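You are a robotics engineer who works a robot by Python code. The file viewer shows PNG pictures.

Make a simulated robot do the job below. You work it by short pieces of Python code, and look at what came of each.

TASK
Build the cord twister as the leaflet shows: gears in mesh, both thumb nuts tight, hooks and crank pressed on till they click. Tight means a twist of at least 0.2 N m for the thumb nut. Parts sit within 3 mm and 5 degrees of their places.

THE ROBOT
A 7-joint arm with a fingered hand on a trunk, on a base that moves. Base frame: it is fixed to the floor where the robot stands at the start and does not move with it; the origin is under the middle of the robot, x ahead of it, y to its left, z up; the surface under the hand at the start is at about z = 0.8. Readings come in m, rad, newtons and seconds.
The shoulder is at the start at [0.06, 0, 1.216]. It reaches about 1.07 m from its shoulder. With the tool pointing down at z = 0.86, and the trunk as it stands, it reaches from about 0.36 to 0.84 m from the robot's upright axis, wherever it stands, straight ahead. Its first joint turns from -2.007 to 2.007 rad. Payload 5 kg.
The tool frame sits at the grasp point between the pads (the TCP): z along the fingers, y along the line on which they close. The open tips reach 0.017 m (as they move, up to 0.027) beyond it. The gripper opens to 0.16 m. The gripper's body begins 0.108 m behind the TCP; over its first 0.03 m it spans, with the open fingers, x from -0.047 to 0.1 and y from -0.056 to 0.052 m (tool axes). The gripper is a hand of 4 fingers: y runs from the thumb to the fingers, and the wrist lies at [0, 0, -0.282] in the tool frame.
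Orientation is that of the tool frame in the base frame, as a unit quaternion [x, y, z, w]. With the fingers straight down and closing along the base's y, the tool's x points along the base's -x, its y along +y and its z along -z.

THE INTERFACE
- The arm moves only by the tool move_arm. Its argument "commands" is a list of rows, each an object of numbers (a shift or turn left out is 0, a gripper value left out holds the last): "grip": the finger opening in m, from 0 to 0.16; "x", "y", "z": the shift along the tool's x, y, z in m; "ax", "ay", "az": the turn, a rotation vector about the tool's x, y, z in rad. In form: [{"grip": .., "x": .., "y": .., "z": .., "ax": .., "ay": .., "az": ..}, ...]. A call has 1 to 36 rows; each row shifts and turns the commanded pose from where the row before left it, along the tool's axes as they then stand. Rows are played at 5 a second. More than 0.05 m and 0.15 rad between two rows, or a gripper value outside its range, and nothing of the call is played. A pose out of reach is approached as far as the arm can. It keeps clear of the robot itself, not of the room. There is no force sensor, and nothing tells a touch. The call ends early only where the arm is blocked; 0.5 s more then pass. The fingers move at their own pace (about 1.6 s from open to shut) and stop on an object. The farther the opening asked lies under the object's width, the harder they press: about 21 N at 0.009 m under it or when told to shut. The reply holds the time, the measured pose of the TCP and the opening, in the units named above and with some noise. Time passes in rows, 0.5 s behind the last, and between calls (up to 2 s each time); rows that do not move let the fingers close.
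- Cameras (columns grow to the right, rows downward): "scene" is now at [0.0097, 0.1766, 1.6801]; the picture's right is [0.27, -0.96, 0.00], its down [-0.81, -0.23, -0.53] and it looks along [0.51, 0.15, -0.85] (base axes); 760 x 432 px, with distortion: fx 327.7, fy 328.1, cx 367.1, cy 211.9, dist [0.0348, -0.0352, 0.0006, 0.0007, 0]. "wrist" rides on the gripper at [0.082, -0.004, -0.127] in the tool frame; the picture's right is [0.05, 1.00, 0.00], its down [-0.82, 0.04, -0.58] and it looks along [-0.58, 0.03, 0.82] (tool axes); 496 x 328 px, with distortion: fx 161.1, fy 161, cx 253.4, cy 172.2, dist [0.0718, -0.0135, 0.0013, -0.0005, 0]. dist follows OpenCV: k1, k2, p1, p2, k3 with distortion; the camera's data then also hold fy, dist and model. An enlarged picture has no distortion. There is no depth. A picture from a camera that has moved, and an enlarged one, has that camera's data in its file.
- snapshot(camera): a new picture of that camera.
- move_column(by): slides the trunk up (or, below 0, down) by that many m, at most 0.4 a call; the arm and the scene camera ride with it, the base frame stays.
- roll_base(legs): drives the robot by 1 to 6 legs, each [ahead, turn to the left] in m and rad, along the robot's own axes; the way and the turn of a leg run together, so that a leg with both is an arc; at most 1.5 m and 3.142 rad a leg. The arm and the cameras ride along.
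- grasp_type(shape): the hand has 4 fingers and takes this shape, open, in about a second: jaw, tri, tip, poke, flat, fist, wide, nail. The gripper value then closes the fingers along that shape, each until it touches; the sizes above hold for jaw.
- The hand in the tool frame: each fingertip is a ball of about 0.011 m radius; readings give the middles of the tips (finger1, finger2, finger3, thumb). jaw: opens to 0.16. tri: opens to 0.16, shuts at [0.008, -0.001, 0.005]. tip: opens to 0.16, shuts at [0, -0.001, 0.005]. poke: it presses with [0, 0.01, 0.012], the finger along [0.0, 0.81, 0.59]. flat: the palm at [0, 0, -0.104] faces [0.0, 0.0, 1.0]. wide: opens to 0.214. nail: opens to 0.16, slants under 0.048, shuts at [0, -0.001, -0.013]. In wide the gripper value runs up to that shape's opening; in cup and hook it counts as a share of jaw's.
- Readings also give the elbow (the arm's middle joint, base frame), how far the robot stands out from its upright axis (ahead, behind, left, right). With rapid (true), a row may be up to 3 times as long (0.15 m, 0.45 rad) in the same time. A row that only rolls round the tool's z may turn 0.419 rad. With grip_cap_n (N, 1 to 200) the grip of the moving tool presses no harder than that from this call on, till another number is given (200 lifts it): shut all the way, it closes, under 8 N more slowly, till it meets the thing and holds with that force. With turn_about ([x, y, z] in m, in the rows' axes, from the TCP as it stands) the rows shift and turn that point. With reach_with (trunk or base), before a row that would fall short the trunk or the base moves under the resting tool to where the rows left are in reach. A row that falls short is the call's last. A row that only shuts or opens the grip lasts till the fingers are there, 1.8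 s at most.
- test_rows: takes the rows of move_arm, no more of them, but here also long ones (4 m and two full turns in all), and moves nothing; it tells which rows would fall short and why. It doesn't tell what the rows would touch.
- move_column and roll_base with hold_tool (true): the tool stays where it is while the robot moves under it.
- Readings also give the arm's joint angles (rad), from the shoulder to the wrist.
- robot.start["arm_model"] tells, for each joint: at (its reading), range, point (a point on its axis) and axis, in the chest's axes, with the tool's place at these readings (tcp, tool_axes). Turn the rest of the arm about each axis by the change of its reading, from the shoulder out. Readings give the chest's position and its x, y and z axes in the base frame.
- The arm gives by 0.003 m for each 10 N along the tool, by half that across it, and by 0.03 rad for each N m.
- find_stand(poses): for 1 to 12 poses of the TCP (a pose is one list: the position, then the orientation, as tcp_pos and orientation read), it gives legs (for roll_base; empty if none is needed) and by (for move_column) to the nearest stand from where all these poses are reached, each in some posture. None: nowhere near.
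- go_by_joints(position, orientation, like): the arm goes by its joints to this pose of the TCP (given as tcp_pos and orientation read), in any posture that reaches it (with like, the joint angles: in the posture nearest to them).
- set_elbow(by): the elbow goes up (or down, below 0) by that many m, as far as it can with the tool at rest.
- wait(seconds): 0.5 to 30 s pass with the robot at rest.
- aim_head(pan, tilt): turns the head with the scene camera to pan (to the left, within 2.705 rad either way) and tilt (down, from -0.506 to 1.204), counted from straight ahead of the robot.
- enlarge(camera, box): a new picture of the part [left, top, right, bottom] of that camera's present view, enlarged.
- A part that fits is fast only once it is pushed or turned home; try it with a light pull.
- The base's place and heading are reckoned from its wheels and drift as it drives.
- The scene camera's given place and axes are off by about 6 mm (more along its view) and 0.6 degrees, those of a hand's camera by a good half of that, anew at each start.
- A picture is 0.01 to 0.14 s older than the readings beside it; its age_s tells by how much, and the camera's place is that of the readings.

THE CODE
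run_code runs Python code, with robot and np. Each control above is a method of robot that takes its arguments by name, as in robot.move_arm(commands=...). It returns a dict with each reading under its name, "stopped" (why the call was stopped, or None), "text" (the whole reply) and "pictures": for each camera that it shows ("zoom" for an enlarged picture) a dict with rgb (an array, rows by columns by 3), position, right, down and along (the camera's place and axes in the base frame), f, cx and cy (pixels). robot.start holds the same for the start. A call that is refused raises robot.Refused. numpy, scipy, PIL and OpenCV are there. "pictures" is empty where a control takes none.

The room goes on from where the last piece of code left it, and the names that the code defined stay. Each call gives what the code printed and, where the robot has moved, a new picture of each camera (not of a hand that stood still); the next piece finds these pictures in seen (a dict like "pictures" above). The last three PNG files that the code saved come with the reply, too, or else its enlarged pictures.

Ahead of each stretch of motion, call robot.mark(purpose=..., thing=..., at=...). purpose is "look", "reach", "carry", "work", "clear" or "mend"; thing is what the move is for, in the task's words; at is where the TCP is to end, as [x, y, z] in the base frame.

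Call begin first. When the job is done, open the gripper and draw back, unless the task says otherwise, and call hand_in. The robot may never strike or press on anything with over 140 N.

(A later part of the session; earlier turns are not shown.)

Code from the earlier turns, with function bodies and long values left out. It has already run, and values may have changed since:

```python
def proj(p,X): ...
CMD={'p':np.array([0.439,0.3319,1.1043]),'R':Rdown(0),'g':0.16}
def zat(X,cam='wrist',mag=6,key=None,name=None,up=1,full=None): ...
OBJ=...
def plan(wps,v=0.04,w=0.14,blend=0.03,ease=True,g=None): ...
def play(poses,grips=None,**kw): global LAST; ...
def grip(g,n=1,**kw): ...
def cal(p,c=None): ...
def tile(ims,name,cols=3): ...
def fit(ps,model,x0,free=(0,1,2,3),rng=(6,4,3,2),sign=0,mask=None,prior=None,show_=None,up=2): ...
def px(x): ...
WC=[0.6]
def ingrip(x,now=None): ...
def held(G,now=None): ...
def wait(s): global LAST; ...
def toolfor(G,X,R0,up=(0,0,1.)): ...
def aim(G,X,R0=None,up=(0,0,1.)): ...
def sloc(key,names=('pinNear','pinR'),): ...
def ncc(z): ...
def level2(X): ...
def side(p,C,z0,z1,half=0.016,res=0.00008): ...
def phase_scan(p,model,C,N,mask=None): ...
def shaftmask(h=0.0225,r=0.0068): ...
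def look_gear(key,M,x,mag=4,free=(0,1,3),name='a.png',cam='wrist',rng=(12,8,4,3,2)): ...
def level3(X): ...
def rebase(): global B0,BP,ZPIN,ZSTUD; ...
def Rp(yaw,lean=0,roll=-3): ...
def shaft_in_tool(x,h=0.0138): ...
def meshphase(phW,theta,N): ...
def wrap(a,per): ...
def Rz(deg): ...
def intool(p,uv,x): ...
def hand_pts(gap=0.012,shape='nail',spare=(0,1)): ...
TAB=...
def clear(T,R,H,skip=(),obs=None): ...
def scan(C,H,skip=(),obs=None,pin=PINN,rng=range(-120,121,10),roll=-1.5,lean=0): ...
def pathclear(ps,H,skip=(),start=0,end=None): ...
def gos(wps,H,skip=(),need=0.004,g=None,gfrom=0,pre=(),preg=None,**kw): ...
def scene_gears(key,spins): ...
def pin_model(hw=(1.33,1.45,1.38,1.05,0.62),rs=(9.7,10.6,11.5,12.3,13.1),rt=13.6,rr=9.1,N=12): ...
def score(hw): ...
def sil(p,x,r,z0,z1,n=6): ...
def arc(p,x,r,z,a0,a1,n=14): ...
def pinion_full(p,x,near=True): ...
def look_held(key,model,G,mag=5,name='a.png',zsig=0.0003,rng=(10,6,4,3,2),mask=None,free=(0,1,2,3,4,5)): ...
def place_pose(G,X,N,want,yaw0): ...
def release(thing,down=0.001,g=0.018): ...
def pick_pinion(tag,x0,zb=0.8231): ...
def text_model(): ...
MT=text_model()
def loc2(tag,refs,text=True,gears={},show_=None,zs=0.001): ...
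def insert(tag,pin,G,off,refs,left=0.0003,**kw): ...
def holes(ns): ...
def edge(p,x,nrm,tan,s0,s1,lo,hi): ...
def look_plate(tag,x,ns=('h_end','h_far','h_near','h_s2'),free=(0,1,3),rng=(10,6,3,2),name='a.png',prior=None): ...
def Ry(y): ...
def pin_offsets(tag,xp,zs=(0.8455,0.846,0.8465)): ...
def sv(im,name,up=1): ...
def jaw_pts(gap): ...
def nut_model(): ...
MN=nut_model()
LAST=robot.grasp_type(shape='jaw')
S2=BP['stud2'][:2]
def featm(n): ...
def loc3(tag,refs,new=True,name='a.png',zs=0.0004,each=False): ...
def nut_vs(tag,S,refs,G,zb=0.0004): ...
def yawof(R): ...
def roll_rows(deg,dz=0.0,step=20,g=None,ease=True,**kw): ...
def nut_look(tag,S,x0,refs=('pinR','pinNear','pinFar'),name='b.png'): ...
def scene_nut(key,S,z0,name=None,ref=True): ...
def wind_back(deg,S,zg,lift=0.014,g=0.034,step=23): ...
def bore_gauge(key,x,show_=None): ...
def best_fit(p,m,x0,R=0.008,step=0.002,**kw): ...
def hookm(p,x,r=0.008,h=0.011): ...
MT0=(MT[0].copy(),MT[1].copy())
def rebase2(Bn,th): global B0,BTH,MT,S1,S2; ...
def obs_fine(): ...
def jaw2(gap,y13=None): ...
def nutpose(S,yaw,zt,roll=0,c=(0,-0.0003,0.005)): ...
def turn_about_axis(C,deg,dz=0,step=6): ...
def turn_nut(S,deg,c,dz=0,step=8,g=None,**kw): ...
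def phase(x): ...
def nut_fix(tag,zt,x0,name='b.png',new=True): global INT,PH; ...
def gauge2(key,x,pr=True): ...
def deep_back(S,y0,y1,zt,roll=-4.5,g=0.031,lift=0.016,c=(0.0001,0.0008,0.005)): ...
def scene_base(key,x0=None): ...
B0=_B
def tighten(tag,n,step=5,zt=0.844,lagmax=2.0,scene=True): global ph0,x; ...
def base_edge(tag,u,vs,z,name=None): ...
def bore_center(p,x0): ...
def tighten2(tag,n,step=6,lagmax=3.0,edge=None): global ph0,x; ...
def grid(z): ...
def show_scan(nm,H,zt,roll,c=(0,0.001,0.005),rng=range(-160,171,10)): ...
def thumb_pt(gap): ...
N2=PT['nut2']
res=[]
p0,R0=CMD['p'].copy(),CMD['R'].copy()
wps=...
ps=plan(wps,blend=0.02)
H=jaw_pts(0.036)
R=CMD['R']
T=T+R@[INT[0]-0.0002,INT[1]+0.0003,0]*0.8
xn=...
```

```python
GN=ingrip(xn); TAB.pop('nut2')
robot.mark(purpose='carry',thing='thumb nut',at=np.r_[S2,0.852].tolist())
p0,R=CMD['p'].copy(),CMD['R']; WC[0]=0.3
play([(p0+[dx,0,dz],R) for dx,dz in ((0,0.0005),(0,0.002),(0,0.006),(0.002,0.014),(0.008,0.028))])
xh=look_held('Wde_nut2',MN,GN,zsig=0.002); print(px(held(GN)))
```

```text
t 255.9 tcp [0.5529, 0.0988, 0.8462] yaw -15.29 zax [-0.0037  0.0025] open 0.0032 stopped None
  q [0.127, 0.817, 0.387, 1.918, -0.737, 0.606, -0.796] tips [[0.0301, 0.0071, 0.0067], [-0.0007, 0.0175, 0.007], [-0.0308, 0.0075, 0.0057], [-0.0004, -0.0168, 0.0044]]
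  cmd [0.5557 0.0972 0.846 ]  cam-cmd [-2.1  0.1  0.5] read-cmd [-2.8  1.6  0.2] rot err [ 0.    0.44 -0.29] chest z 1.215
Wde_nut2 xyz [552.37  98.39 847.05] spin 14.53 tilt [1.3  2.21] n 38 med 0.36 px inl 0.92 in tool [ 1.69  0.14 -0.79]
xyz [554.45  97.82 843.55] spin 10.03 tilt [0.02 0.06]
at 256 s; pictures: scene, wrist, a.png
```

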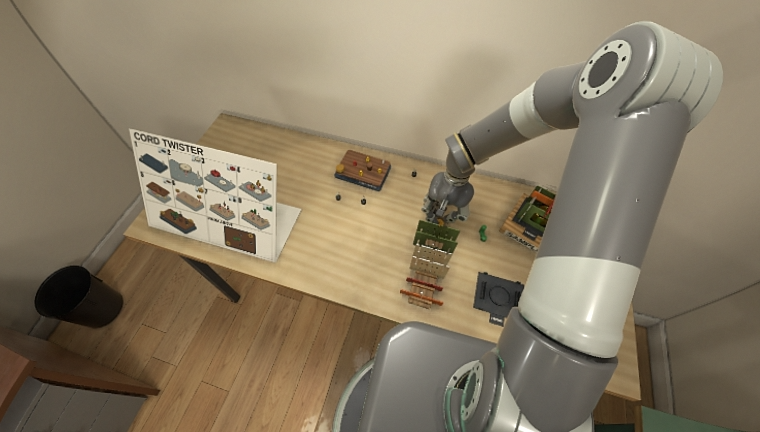

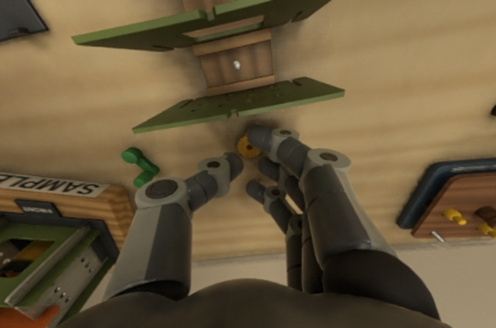

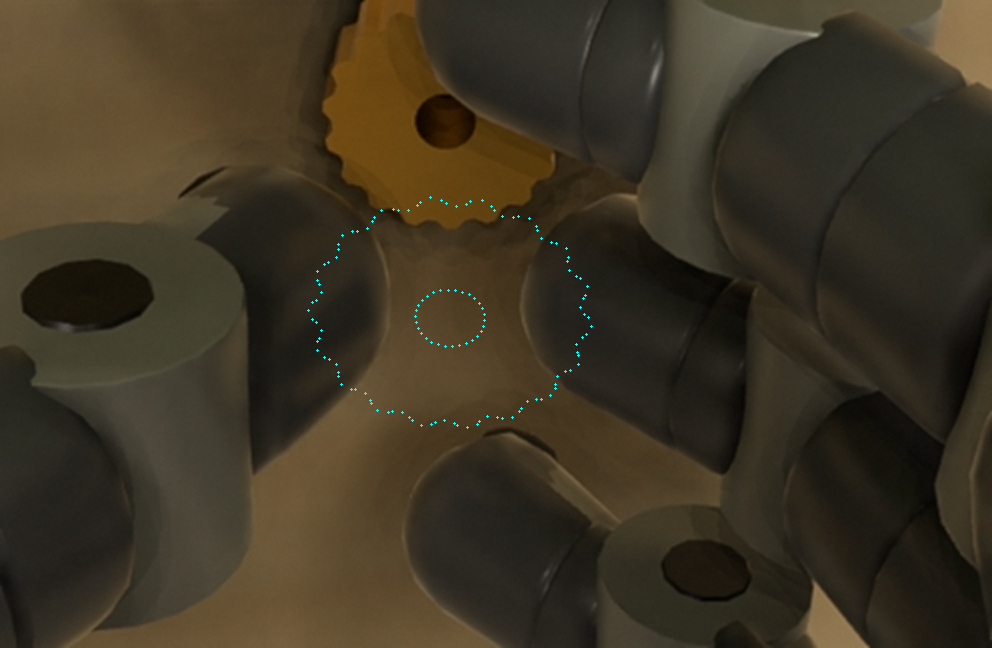

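```python
robot.mark(purpose='mend',thing='thumb nut',at=np.r_[N2[:2],0.818].tolist())
R=CMD['R']; T=np.array([0.5477,0.0972,0.8183])
play([(T+[0.005,0,0.027],R),(T+[0.002,0,0.025],R),(T+[0,0,0.021],R)],[0.036]*3,grip_cap_n=20)
xn=nut_fix('df',0.8157,xn)
T=CMD['p']+R@[INT[0]-0.0002,INT[1]+0.0002,0]*0.8; T[2]=0.8183
play([(T+[0,0,dz],R) for dz in (0.014,0.007,0.002,0)])
xn=nut_fix('dg',0.8157,xn)
if abs(INT[0])<0.0012:
    grip(0.0,n=4,grip_cap_n=3)
    for k in range(3):
        if max(LAST['fingertips'][0][1],LAST['fingertips'][2][1])<0.0098: break
        wait(0.6)
    xn=nut_fix('dh',0.8157,xn)
```

```text
t 256.9 tcp [0.5466, 0.0992, 0.8393] yaw -15.17 zax [-0.0057  0.0028] open 0.0348 stopped None
  q [0.117, 0.82, 0.375, 1.939, -0.74, 0.578, -0.77] tips [[0.0303, 0.0278, 0.0061], [0.0007, 0.0285, 0.007], [-0.0299, 0.0278, 0.0065], [-0.0004, -0.0311, 0.0047]]
  cmd [0.5477 0.0972 0.8393]  cam-cmd [-0.5  2.1  0. ] read-cmd [-1.1  2.   0. ] rot err [ 0.04  0.28 -0.22] chest z 1.215
nut xyz [547.77  98.62 815.7 ] spin -10.18 tilt [0. 0.] n 138 med 0.19 px inl 1.00 in tool [-0.71  0.14 23.61] phase in hand 5.02 in room 9.82 yaw err -0.20
t 258.1 tcp [0.5467, 0.0992, 0.8201] yaw -15.40 zax [-0.004   0.0005] open 0.0349 stopped None
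  q [0.096, 0.864, 0.351, 1.923, -0.75, 0.541, -0.744] tips [[0.0303, 0.0278, 0.0061], [0.0007, 0.0285, 0.007], [-0.0299, 0.0278, 0.0065], [-0.0004, -0.0311, 0.0047]]
  cmd [0.5485 0.0973 0.8183]  cam-cmd [-0.5  2.2 -0.2] read-cmd [-1.8  1.9  1.8] rot err [ 0.04  0.23 -0.29] chest z 1.215
nut xyz [547.15  98.19 815.7 ] spin -10.19 tilt [0. 0.] n 135 med 0.27 px inl 0.94 in tool [ 0.36 -0.67  3.16] phase in hand 5.15 in room 9.81 yaw err -0.34
t 259.8 tcp [0.5465, 0.0991, 0.82] yaw -15.40 zax [-0.004   0.0005] open 0.0143 stopped None
  q [0.094, 0.864, 0.349, 1.923, -0.75, 0.541, -0.742] tips [[0.0296, 0.01, 0.0056], [0.0001, 0.0223, 0.007], [-0.0302, 0.0073, 0.0066], [0.0001, -0.0243, 0.0039]]
  cmd [0.5485 0.0973 0.8183]  cam-cmd [-0.6  2.1 -0.2] read-cmd [-2.   1.8  1.7] rot err [ 0.02  0.24 -0.29] chest z 1.215
t 260.4 tcp [0.5465, 0.0991, 0.82] yaw -15.40 zax [-0.004   0.0005] open 0.0142 stopped None
  q [0.096, 0.864, 0.351, 1.923, -0.75, 0.541, -0.742] tips [[0.0296, 0.01, 0.0056], [0.0001, 0.0223, 0.007], [-0.0302, 0.0073, 0.0066], [0.0005, -0.0229, 0.0043]]
  cmd [0.5485 0.0973 0.8183]  cam-cmd [-0.6  2.  -0.2] read-cmd [-2.   1.8  1.7] rot err [ 0.05  0.23 -0.3 ] chest z 1.215
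t 261.0 tcp [0.5466, 0.0991, 0.82] yaw -15.40 zax [-0.004   0.0005] open 0.0142 stopped None
  q [0.096, 0.864, 0.351, 1.923, -0.75, 0.541, -0.742] tips [[0.0296, 0.01, 0.0056], [0.0001, 0.0223, 0.007], [-0.0302, 0.0073, 0.0066], [0.0005, -0.0229, 0.0043]]
  cmd [0.5485 0.0973 0.8183]  cam-cmd [-0.6  2.1 -0.2] read-cmd [-1.9  1.8  1.7] rot err [ 0.04  0.23 -0.3 ] chest z 1.215
t 261.6 tcp [0.5466, 0.0991, 0.82] yaw -15.40 zax [-0.004   0.0005] open 0.0142 stopped None
  q [0.096, 0.864, 0.351, 1.923, -0.75, 0.541, -0.742] tips [[0.0296, 0.01, 0.0056], [0.0001, 0.0223, 0.007], [-0.0302, 0.0073, 0.0066], [0.0005, -0.0229, 0.0043]]
  cmd [0.5485 0.0973 0.8183]  cam-cmd [-0.6  2.1 -0.2] read-cmd [-1.9  1.8  1.7] rot err [ 0.05  0.23 -0.29] chest z 1.215
nut xyz [547.73  99.43 815.7 ] spin 8.83 tilt [0. 0.] n 128 med 0.43 px inl 0.78 in tool [0.09 0.77 3.12] phase in hand 4.18 in room 8.83 yaw err -0.34
at 262 s; pictures: scene, wrist, b.png
```

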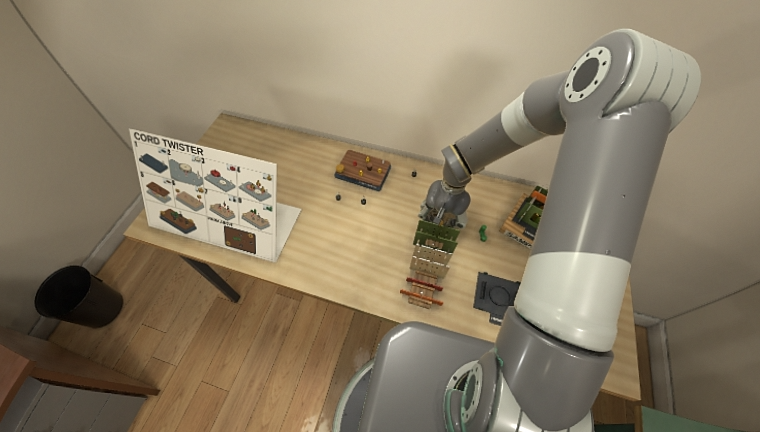

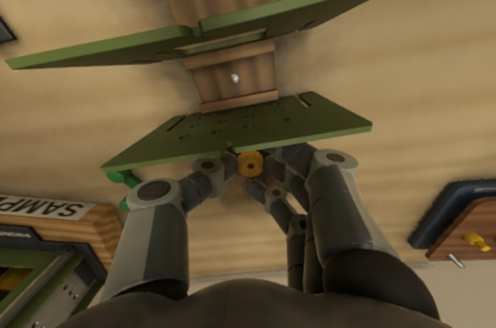

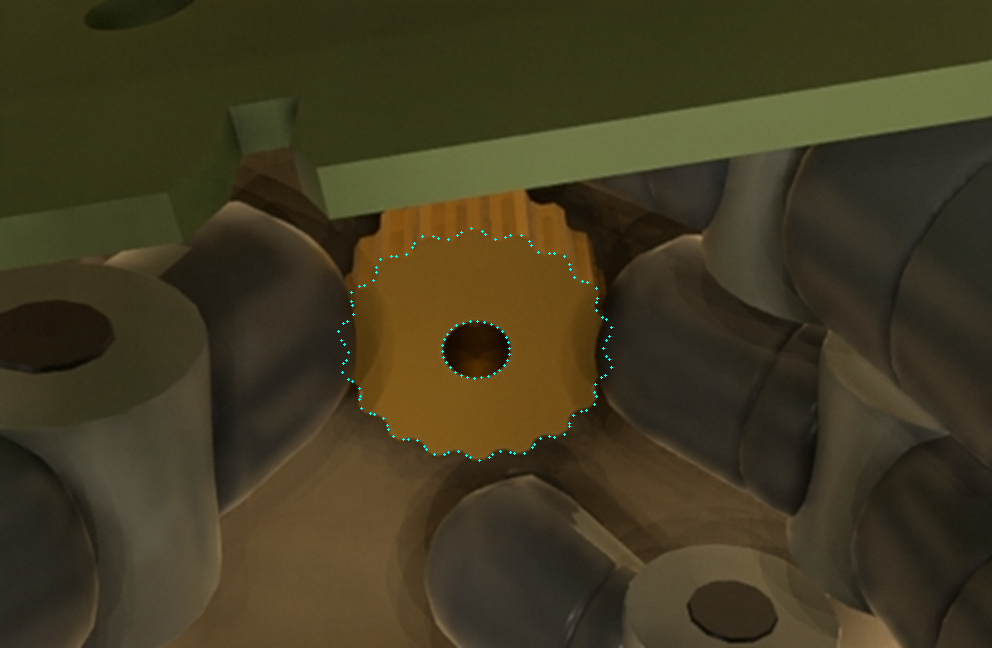

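```python
GN=ingrip(xn)
robot.mark(purpose='carry',thing='thumb nut',at=np.r_[S2,0.852].tolist())
p0,R=CMD['p'].copy(),CMD['R']
play([(p0+[dx,0,dz],R) for dx,dz in ((0,0.001),(0,0.004),(0,0.010),(0.003,0.022))])
xh=look_held('Wdi_nut2',MN,GN,zsig=0.003); print(px(held(GN)))
```

```text
t 262.9 tcp [0.5499, 0.0986, 0.8422] yaw -15.40 zax [-0.004   0.0005] open 0.0141 stopped None
  q [0.119, 0.82, 0.379, 1.929, -0.737, 0.586, -0.78] tips [[0.0296, 0.01, 0.0056], [0.0001, 0.0223, 0.007], [-0.0302, 0.0073, 0.0066], [0.0005, -0.0229, 0.0043]]
  cmd [0.5515 0.0973 0.8403]  cam-cmd [-0.5  1.   2.8] read-cmd [-1.6  1.3  1.9] rot err [ 0.16  0.16 -0.26] chest z 1.215
Wdi_nut2 xyz [551.44  98.87 837.88] spin 8.25 tilt [-1.97  1.24] n 121 med 0.11 px inl 0.92 in tool [-0.48  0.91  4.05]
xyz [550.86  98.87 838.81] spin 8.85 tilt [ 0.04 -0.03]
at 263 s; pictures: scene, wrist, a.png
```

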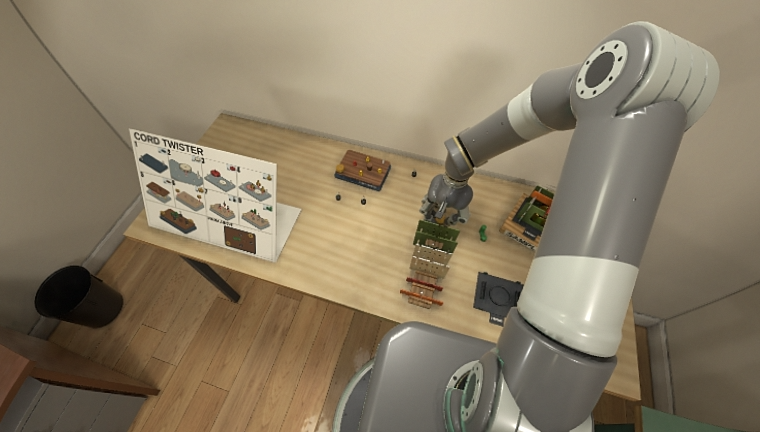

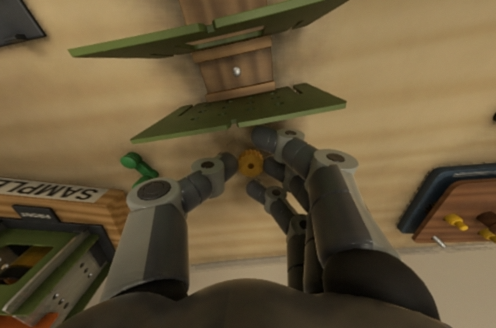

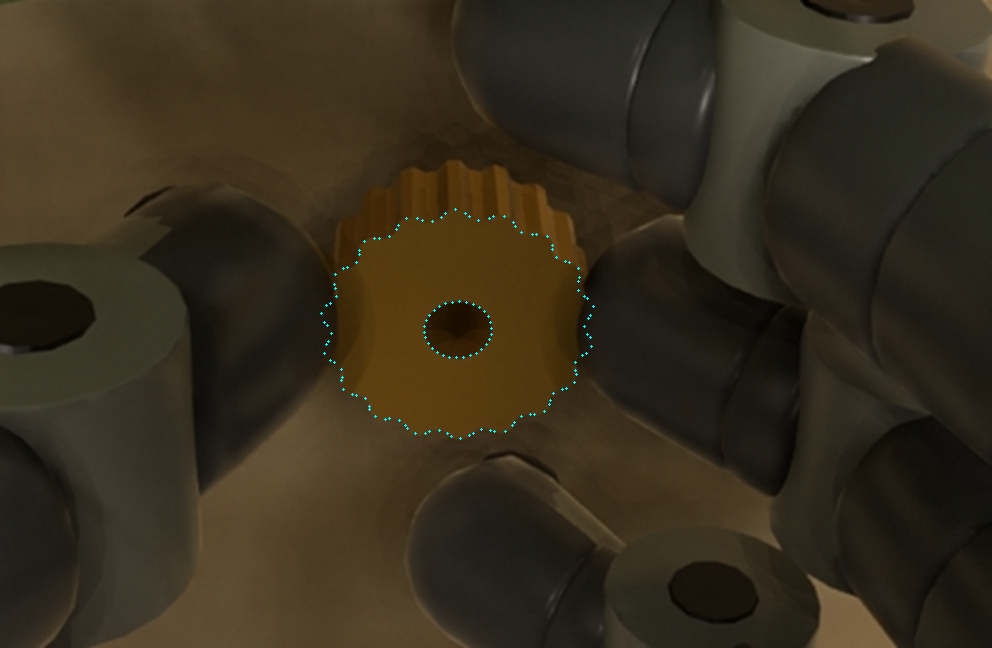

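```python
GN=ingrip(xh); GN=(GN[0]+np.array([0.00025,0,-0.0004]),GN[1])
T,R=toolfor(GN,np.r_[S2,0.844+0.0144+0.031],Rp(-40,0,0)); WC[0]=0.5
gos([(CMD['p']+[0.022,0.008,0.03],Rp(-17,0,0),0.022),(T+[-0.05,-0.05,0.004],Rp(-33,0,0),0.04),(T,R,0.025)],jaw_pts(0.027))
d=loc3('dj',['stud2','pinEnd','pinFar','pinNear'],each=True)
x0=held(GN); z=zat(x0[:3],key='Wdj_nut',mag=5); ims=[]; p=cal(z)
x,i=fit(p,MN,x0,free=(0,1,2,3,4,5),rng=(10,6,4,3,2),show_=ims); tile(ims,'b.png',1); v=x[:3]-np.array(p['position']); x[:3]+=v/v[2]*0.0004
print(px(x),i,ingrip(x)[0]*1000,'off',(x[:3]-d-np.r_[S2,0.8442])*1000)
```

```text
clearance 9.2 mm to wall at row 10 of 11
t 265.6 tcp [0.7199, 0.3173, 0.8941] yaw -40.12 zax [0.0298 0.0232] open 0.0141 stopped None
  q [-0.276, 1.154, 0.358, 0.997, -0.702, 1.187, -0.576] tips [[0.0296, 0.01, 0.0056], [0.0001, 0.0223, 0.007], [-0.0302, 0.0073, 0.0066], [0.0005, -0.0229, 0.0043]]
  cmd [0.7207 0.317  0.893 ]  cam-cmd [-1.4  1.9 -0.4] read-cmd [-0.8  0.3  1.1] rot err [ 0.02  0.15 -0.15] chest z 1.2155
   stud2 [-0.43 -0.72] n 20 med 0.14 px inl 1.00
   pinEnd [-0.21 -0.94] n 22 med 0.16 px inl 0.91
   pinFar [-0.12 -1.04] n 24 med 0.09 px inl 0.92
   pinNear [ 0.07 -0.11] n 17 med 0.55 px inl 0.53
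base seen shifted by mm [-0.14 -1.01 -0.17] n 88 med 0.34 px inl 0.77
xyz [721.09 318.14 889.51] spin -16.75 tilt [-0.07  0.27] n 128 med 0.08 px inl 0.95 [-0.3137  0.9443  3.7044] off [-0.3158  1.5328 45.4808]
at 266 s; pictures: scene, wrist, a.png, b.png
```

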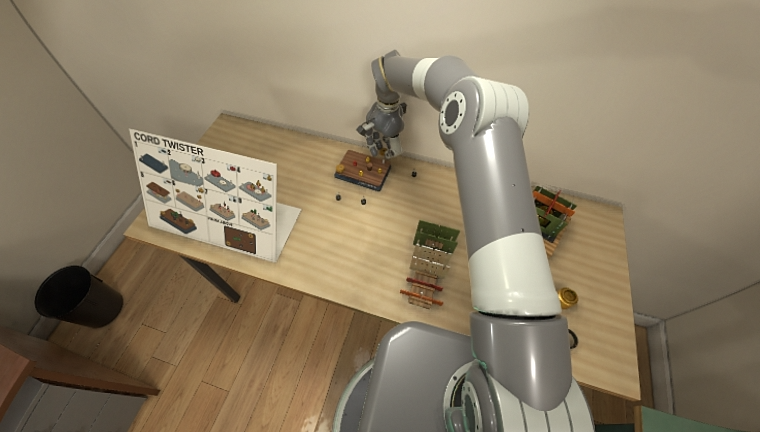

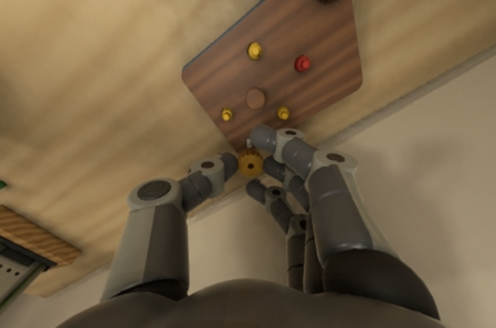

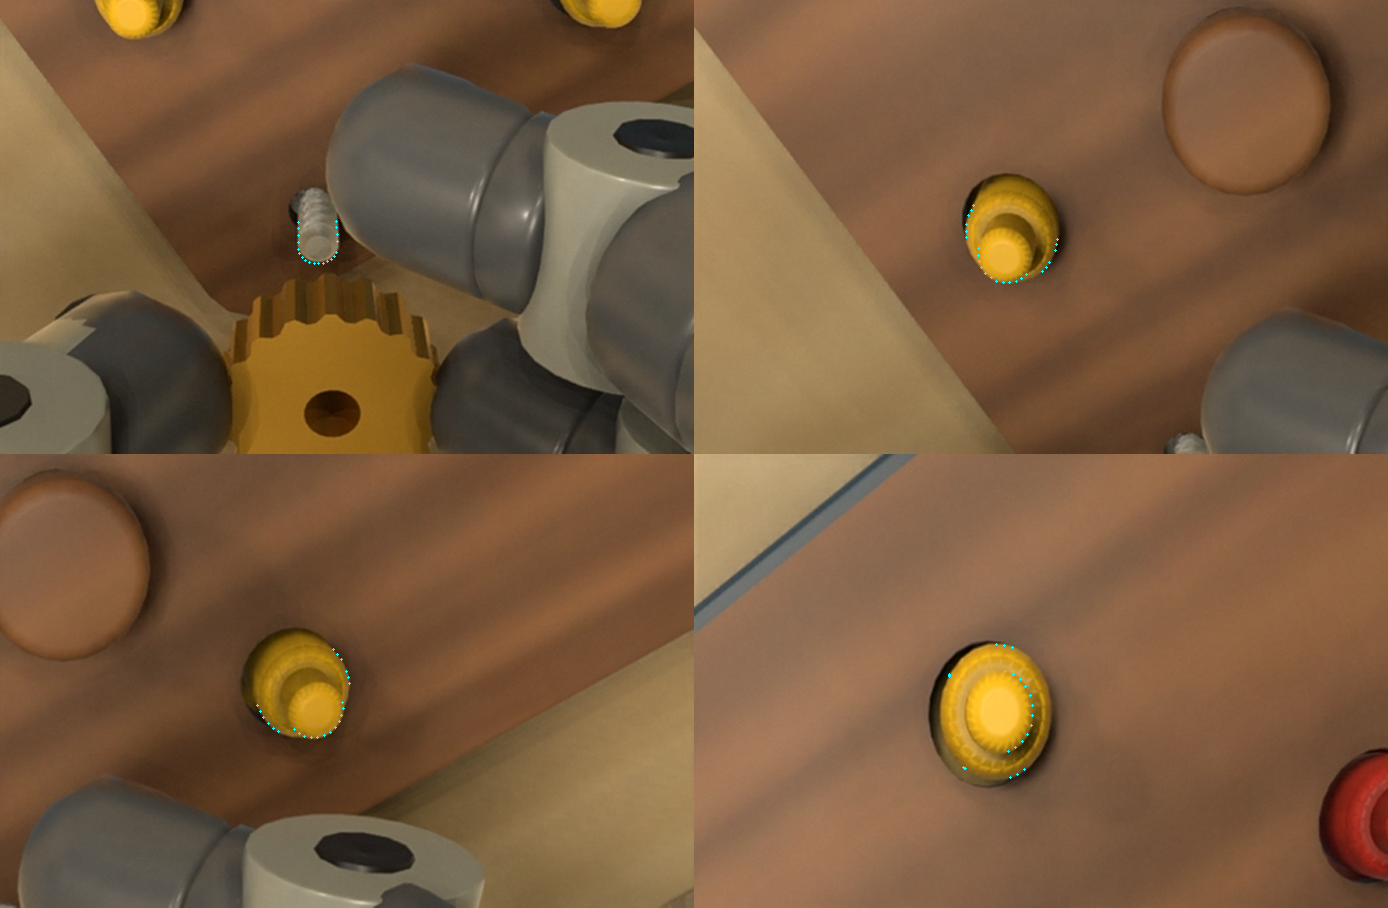

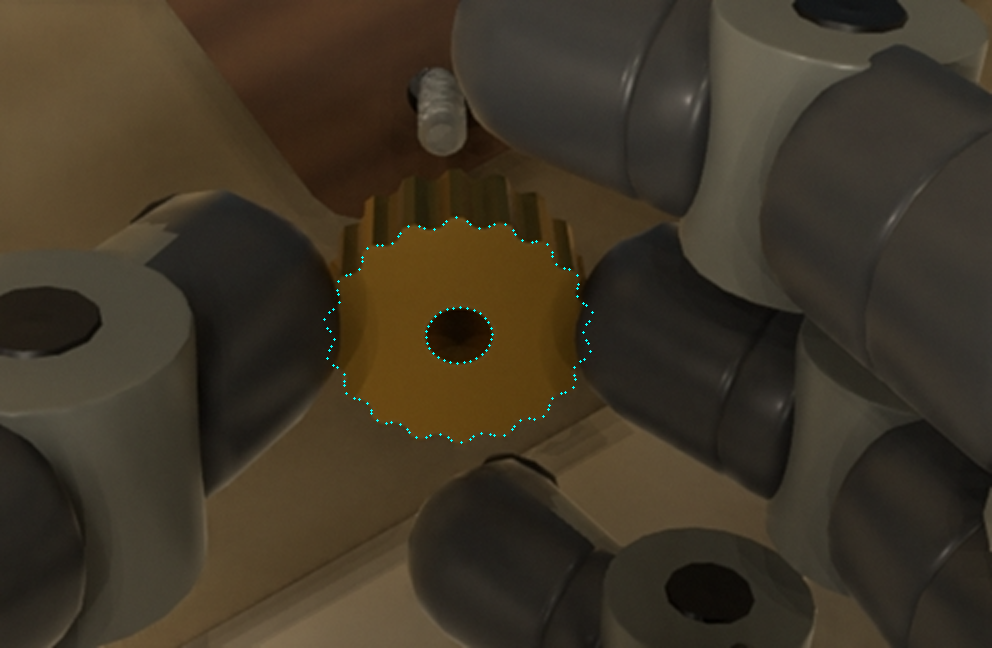

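```python
GN=ingrip(x); S2c=S2+np.array([-0.00015,0.00015])
p0=CMD['p']+[0.00005,-0.0009,0]; R=CMD['R']
play([(p0-[0,0,dz],R) for dz in (0.004,0.012,0.020,0.026,0.0295)])
x,o,d=nut_vs('dk',S2c,['pinEnd','pinFar'],GN)
if np.hypot(*o[:2])>0.0006:
    p0=CMD['p']-np.r_[0.85*o[:2],0]
    play([(p0-[0,0,dz],R) for dz in (0.0003,0.001)])
    x,o,d=nut_vs('dl',S2c,['pinEnd','pinFar'],GN)
if np.hypot(*o[:2])<0.0007:
    p0=CMD['p']-np.r_[0.5*o[:2],0]; WC[0]=0.3; D=o[2]-0.004+0.001
    play([(p0-[0,0,D*f],R) for f in (0.08,0.17,0.28,0.42,0.58,0.74,0.88,1)])
    x,o,d=nut_vs('dm',S2c,['pinEnd','pinFar'],GN)
```

```text
t 266.8 tcp [0.7199, 0.3186, 0.8644] yaw -40.23 zax [0.0305 0.025 ] open 0.0141 stopped None
  q [-0.279, 1.199, 0.353, 0.984, -0.696, 1.147, -0.56] tips [[0.0296, 0.01, 0.0056], [0.0001, 0.0223, 0.007], [-0.0302, 0.0073, 0.0066], [0.0005, -0.0229, 0.0043]]
  cmd [0.7207 0.3161 0.8635]  cam-cmd [-0.3  1.7 -1.5] read-cmd [-0.8  2.5  0.9] rot err [-0.07  0.27 -0.2 ] chest z 1.2155
base seen shifted by mm [ 0.2  -0.88 -0.8 ] n 48 med 0.29 px inl 0.81
nut xyz [721.37 317.73 859.75] spin -16.94 tilt [0.04 0.37] n 129 med 0.09 px inl 0.98 in tool [-0.28  0.93  3.65]
nut top off seat mm [-0.22  0.85 16.34]
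t 267.5 tcp [0.7204, 0.3168, 0.8615] yaw -40.12 zax [0.0304 0.0251] open 0.0141 stopped None
  q [-0.278, 1.203, 0.353, 0.981, -0.696, 1.145, -0.562] tips [[0.0296, 0.01, 0.0056], [0.0001, 0.0223, 0.007], [-0.0302, 0.0073, 0.0066], [0.0005, -0.0229, 0.0043]]
  cmd [0.7209 0.3153 0.8625]  cam-cmd [ 1.8  1.5 -0.7] read-cmd [-0.5  1.5 -1. ] rot err [-0.01  0.16 -0.08] chest z 1.2155
base seen shifted by mm [ 0.28 -1.16 -0.49] n 46 med 0.14 px inl 0.87
nut xyz [722.21 316.68 858.37] spin -16.83 tilt [0.04 0.31] n 127 med 0.08 px inl 0.98 in tool [-0.34  0.94  3.76]
nut top off seat mm [ 0.52  0.08 14.66]
t 269.4 tcp [0.7201, 0.3166, 0.8521] yaw -40.12 zax [0.0304 0.0251] open 0.0138 stopped None
  q [-0.279, 1.218, 0.351, 0.979, -0.695, 1.127, -0.555] tips [[0.0296, 0.01, 0.0056], [0.0001, 0.0223, 0.007], [-0.0302, 0.0073, 0.0066], [0.0005, -0.0229, 0.0043]]
  cmd [0.7206 0.3153 0.8509]  cam-cmd [-1.3  2.2  0. ] read-cmd [-0.5  1.3  1.2] rot err [ 0.08  0.21 -0.12] chest z 1.2155
base seen shifted by mm [-0.13 -0.7  -0.72] n 35 med 0.29 px inl 0.83
nut xyz [720.64 317.54 848.48] spin -17.05 tilt [-0.04  0.19] n 126 med 0.08 px inl 0.98 in tool [0.17 1.06 2.85]
nut top off seat mm [-0.63  0.48  5.  ]
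at 269 s; pictures: scene, wrist, a.png, b.png
```

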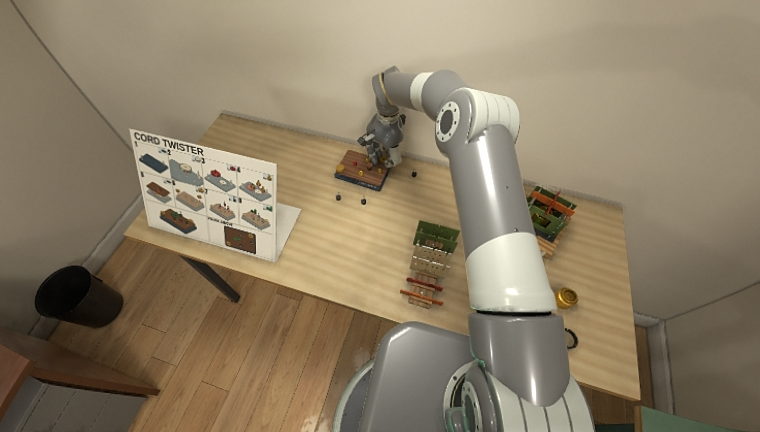

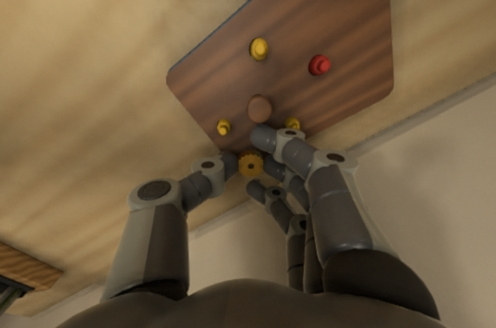

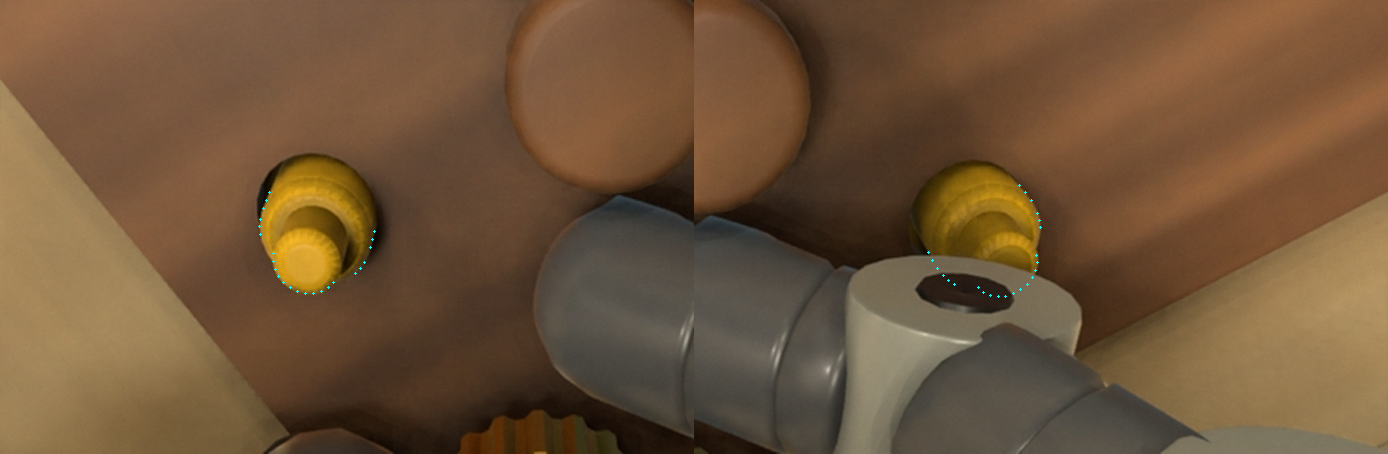

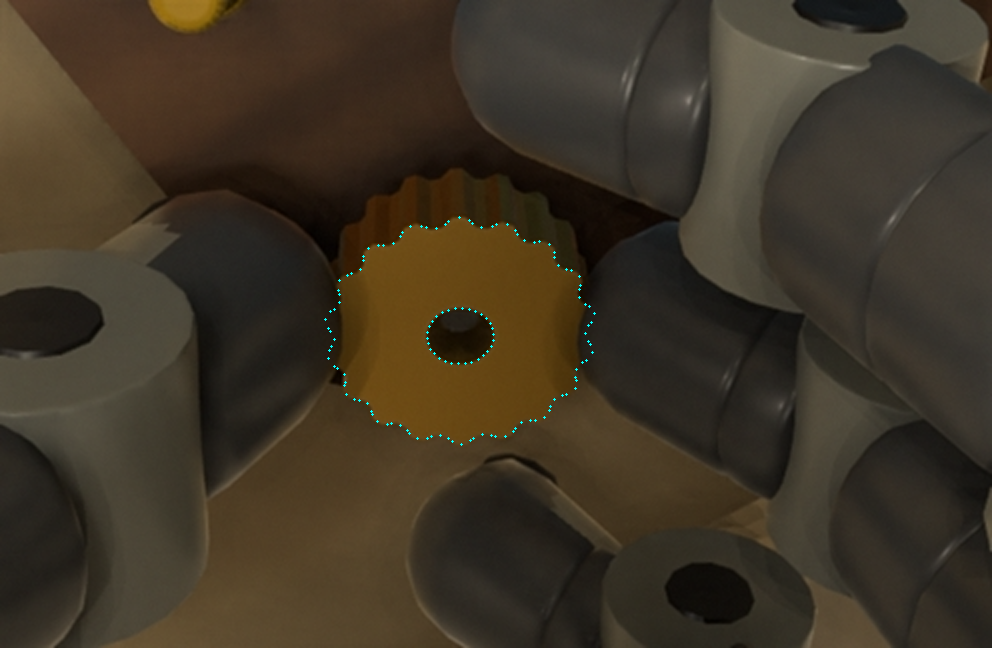

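```python
x=nut_fix('dm',0.8481,x); h=bore_gauge('Wdm_nut',x); ph0=PH
robot.mark(purpose='work',thing='thumb nut',at=np.r_[S2,0.851].tolist())
CT=np.array([0.0,0.0008,0.005]); SN2=(CMD['p']+CMD['R']@CT)[:2]; print(SN2,S2)
turn_nut(SN2,33,CT,dz=0.0002)
x=nut_fix('dn',0.848,x); h=bore_gauge('Wdn_nut',x); print('lag',wrap(PH-ph0,20))
# plan the way to the spinning pose
SD=np.array([0.7212,0.3172]); RD=Rp(-10,0,-12); GD=0.05; ZN=0.848
def dragpose(a,zt,r=0.009,S=None): 
    S=SD if S is None else S
    return np.r_[S+r*np.array([np.cos(np.radians(a)),np.sin(np.radians(a))]),zt+0.013]-RD@thumb_pt(GD),RD
p0,R0=CMD['p'].copy(),CMD['R'].copy()
pD=dragpose(-100,ZN+0.004)[0]
wps=[(p0+[0,0,0.018],Rz(8)@R0,0.01),((p0+pD)/2+[0,0,0.016],Rp(-35,0,-6),0.015),(pD,RD,0.012)]
psD=plan(wps,blend=0.008); gD=[0.030,0.030,0.030]+list(np.linspace(0.032,GD,len(psD)-2))
psD=[(p0,R0)]+psD
print([(round(yawof(Q)),round(c[0]*1000,1),c[1]) for (p_,Q),g in zip(psD,gD) for c in [clear(p_,Q,jaw_pts(g),skip=('stud2',),obs=obs_fine())]])
o2={'n':(SD[0],SD[1],0.0135,ZN)}
print([round(clear(p_,Q,jaw_pts(g),obs=o2)[0]*1000,1) for (p_,Q),g in zip(psD,gD)])
```

```text
nut xyz [720.84 317.39 848.1 ] spin 2.96 tilt [0. 0.] n 129 med 0.08 px inl 0.98 in tool [-0.07  1.06  3.24] phase in hand 3.07 in room 2.96 yaw err -0.13
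  nut top above stud top 4.24 mm
[0.7213 0.316 ] [0.7215 0.3176]
t 270.7 tcp [0.7196, 0.3171, 0.8504] yaw -73.16 zax [0.0368 0.0026] open 0.0138 stopped None
  q [-0.34, 1.206, 0.237, 0.974, -0.59, 1.117, -0.01] tips [[0.0296, 0.01, 0.0056], [0.0001, 0.0223, 0.007], [-0.0302, 0.0073, 0.0066], [0.0005, -0.0229, 0.0043]]
  cmd [0.7204 0.3158 0.8507]  cam-cmd [0.1 2.9 1.5] read-cmd [-0.8  1.3 -0.3] rot err [ 0.13  0.21 -0.12] chest z 1.2155
nut xyz [721.1  318.03 848.  ] spin 11.53 tilt [0. 0.] n 125 med 0.14 px inl 0.95 in tool [0.46 1.02 3.14] phase in hand 4.66 in room 11.53 yaw err -0.14
  nut top above stud top 4.14 mm
lag 1.5847038566819336
[(-73, np.float64(1.2), 'pinEnd_top'), (-71, np.float64(3.5), 'wall'), (-66, np.float64(3.1), 'wall'), (-60, np.float64(3.0), 'wall'), (-52, np.float64(4.0), 'wall'), (-44, np.float64(6.0), 'wall'), (-36, np.float64(9.1), 'wall'), (-29, np.float64(13.1), 'wall'), (-21, np.float64(17.9), 'wall'), (-14, np.float64(23.2), 'wall'), (-10, np.float64(21.8), 'wall')]
[np.float64(0.5), np.float64(0.8), np.float64(3.1), np.float64(3.0), np.float64(4.0), np.float64(6.0), np.float64(9.1), np.float64(10.0), np.float64(7.7), np.float64(5.5), np.float64(4.2)]
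at 271 s; pictures: scene, wrist, b.png
```

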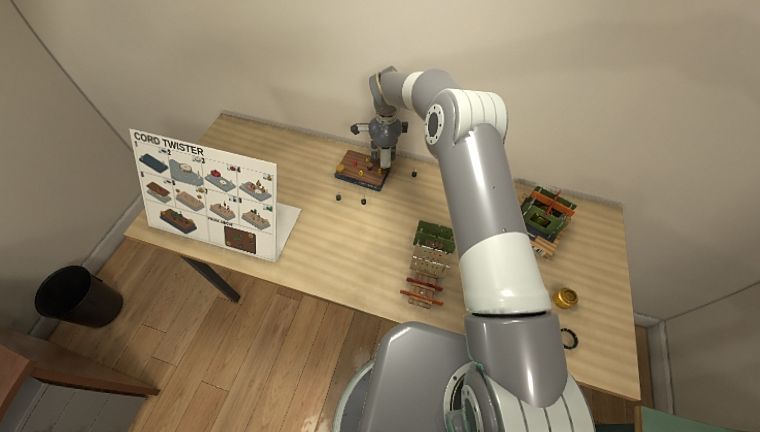

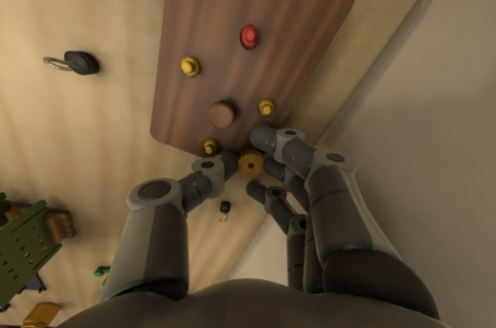

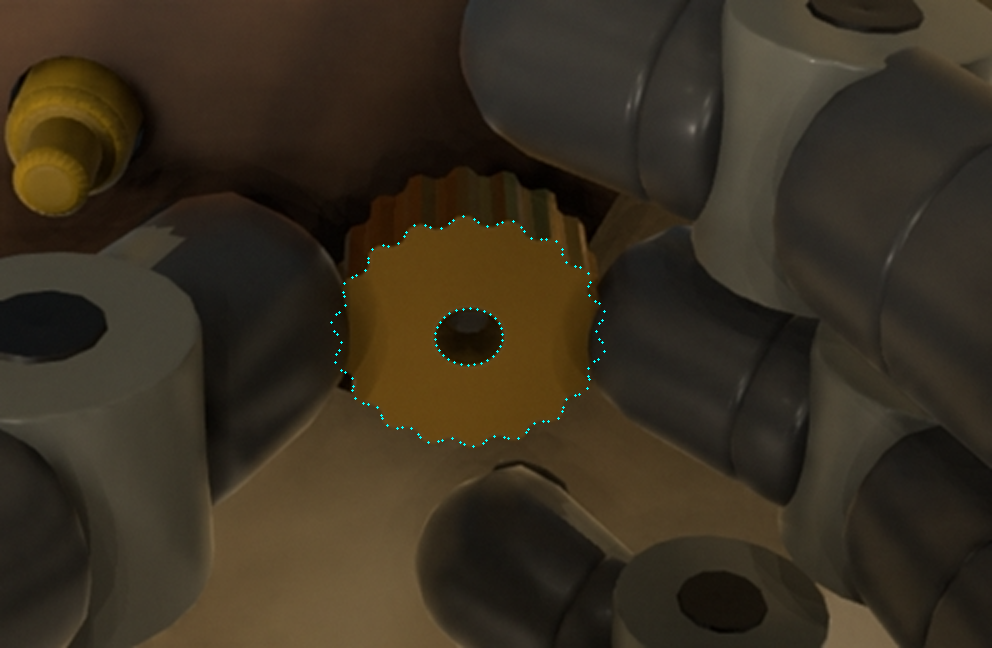

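```python
WC[0]=0.5
play(psD,gD,grip_cap_n=20)
z=zat(np.r_[SD,0.846],key='Wdo_nut',mag=3,name='a.png',up=2)
zb=zat(np.r_[S2,0.84],cam='scene',key='Sdo_base',name='c.png',up=1.5)
d=loc3('do',['pinEnd','pinFar','pinNear'],each=True,name=None)
```

```text
t 274.2 tcp [0.7251, 0.3454, 0.8789] yaw -9.91 zax [0.0377 0.2043] open 0.0487 stopped None
  q [-0.161, 1.204, 0.529, 1.028, -0.682, 1.04, -1.093] tips [[0.0298, 0.0355, 0.0071], [0.0005, 0.0349, 0.0069], [-0.0293, 0.0345, 0.0063], [0.0003, -0.0377, 0.0043]]
  cmd [0.7259 0.3441 0.8768]  cam-cmd [ 0.4  1.6 -0.1] read-cmd [-0.8  1.3  2.1] rot err [ 0.03 -0.07  0.22] chest z 1.2155
   pinEnd [ 0.04 -1.33] n 24 med 0.22 px inl 0.75
   pinFar [-0.02 -1.38] n 24 med 0.14 px inl 1.00
   pinNear [ 0.03 -1.46] n 24 med 0.24 px inl 0.75
base seen shifted by mm [ 0.08 -1.35 -0.2 ] n 72 med 0.21 px inl 0.82
at 274 s; pictures: scene, wrist, a.png, c.png
```

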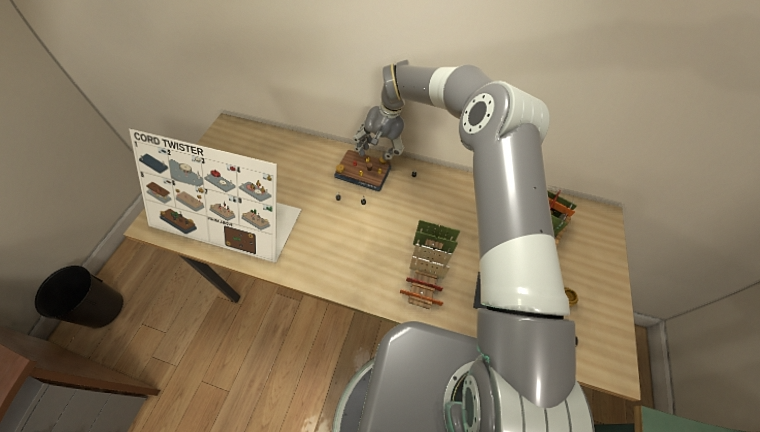

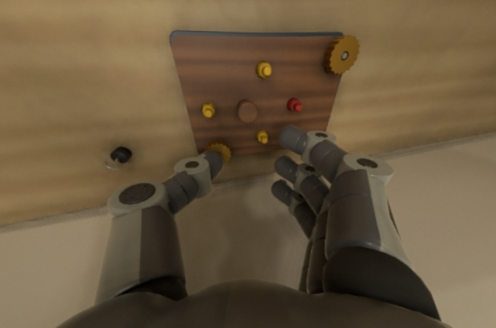

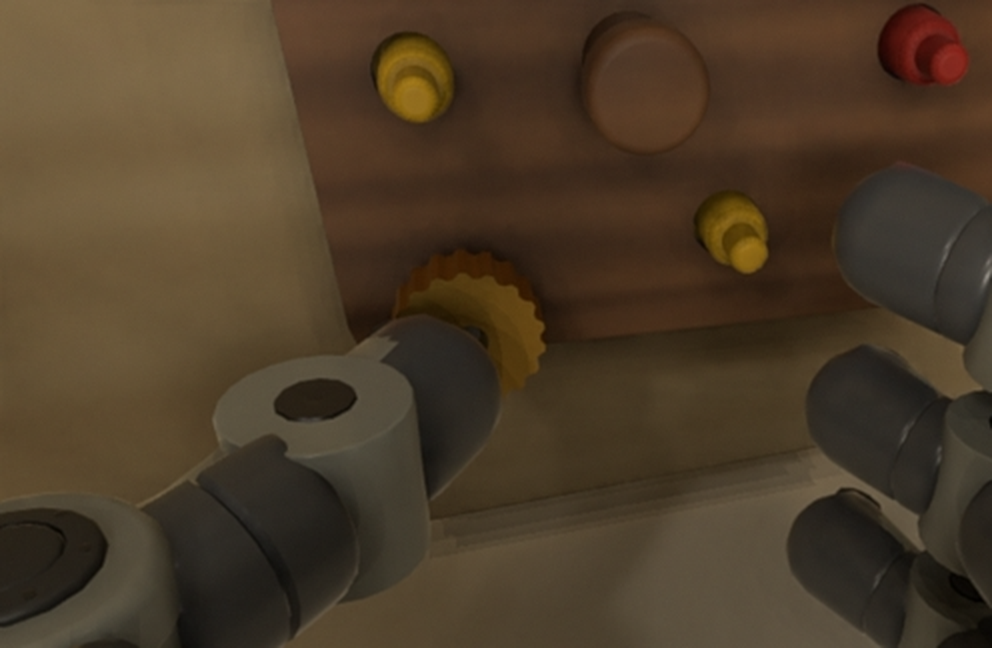

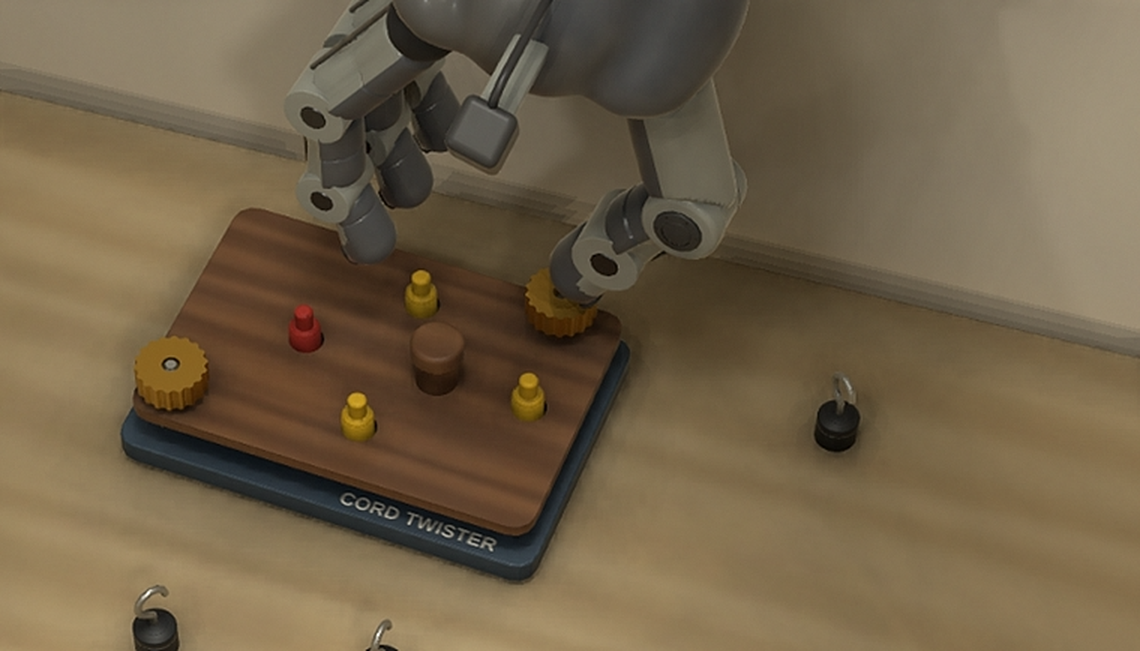

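```python
SD=np.array([0.7215,0.3148])
def circle(a0,turns,z0,z1,r=0.009,step=36):
    n=int(round(turns*360/step)); return [dragpose(a0-step*(j+1),z0+(z1-z0)*(j+1)/n,r) for j in range(n)]
ZC=0.8467
WC[0]=0.2
play([dragpose(-100,ZC+0.001),dragpose(-100,ZC-0.002),dragpose(-100,ZC-0.004)])
def scene_knurl(key,S,z0,name='c.png',mask=None):
    z=zat(np.r_[S,0.84],cam='scene',key=key); p=cal(z); xs=scene_base(key); sh=xs[:2]+(Rz(np.degrees(xs[3]))@np.r_[MT0[0].mean(0)[:2],0])[:2]-(B0+MT[0].mean(0)[:2])
    best=None
    def mk(p,P,W,uv):
        c=p['rgb'][np.clip((uv[:,1]).astype(int),0,433),np.clip(uv[:,0].astype(int),0,759)].astype(float); return c[:,0]>1.6*c[:,2]
    for s in (0,5,10,15):
        for dz in (-0.001,0,0.001):
            ims=[]; x,i=fit(p,MN,np.r_[S+sh,z0+dz,np.radians(s)],free=(2,3),rng=(3,2,2),mask=mk,show_=ims,up=3); sc=float(i.split()[-1])*int(i.split()[1])
            if best is None or sc>best[0]: best=(sc,x,i,ims)
    _,x,i,ims=best; u=(proj(p,x[:3])[0]*3).astype(int); sv(ims[0][u[1]-200:u[1]+200,u[0]-250:u[0]+250],name,2)
    print('scene nut z %.2f phase %.1f'%(x[2]*1000,np.degrees(x[3])%20),i); return x
xs0=scene_knurl('Sdp',S2,0.8477,'a.png')
play(circle(-100,1,ZC-0.004,ZC-0.005))
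xs1=scene_knurl('Sdq',S2,0.847)
z=zat(np.r_[S2,0.846],key='Wdq_nut',mag=3,name='b.png',up=2)
```

```text
t 274.9 tcp [0.7246, 0.3426, 0.8728] yaw -10.14 zax [0.0376 0.1984] open 0.0487 stopped None
  q [-0.164, 1.213, 0.524, 1.019, -0.682, 1.04, -1.089] tips [[0.0298, 0.0355, 0.0071], [0.0005, 0.0349, 0.0069], [-0.0293, 0.0345, 0.0063], [-0.0002, -0.0364, 0.0039]]
  cmd [0.7262 0.3417 0.8675]  cam-cmd [-0.9  0.5  5.2] read-cmd [-1.6  0.9  5.3] rot err [-0.37 -0.11 -0.22] chest z 1.2155
scene: base [683.54 356.45] spin -0.09 text centre [630.43 346.6 ] n 217 med 0.19 px inl 0.88
scene nut z 847.84 phase 12.0 n 81 med 0.16 px inl 0.91
t 277.4 tcp [0.7268, 0.3443, 0.8712] yaw -10.01 zax [0.0397 0.2022] open 0.0447 stopped None
  q [-0.155, 1.22, 0.543, 1.019, -0.705, 1.038, -1.08] tips [[0.0298, 0.0355, 0.0071], [0.0005, 0.0349, 0.0069], [-0.0293, 0.0345, 0.0063], [0.0006, -0.0306, 0.0027]]
  cmd [0.7262 0.3417 0.8665]  cam-cmd [1.  4.1 5.5] read-cmd [0.6 2.6 4.7] rot err [-0.07 -0.2  -0.08] chest z 1.215
scene: base [683.25 356.62] spin -0.07 text centre [630.14 346.75] n 214 med 0.19 px inl 0.90
scene nut z 847.82 phase 11.8 n 79 med 0.22 px inl 0.85
at 277 s; pictures: scene, wrist, a.png, c.png, b.png
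```

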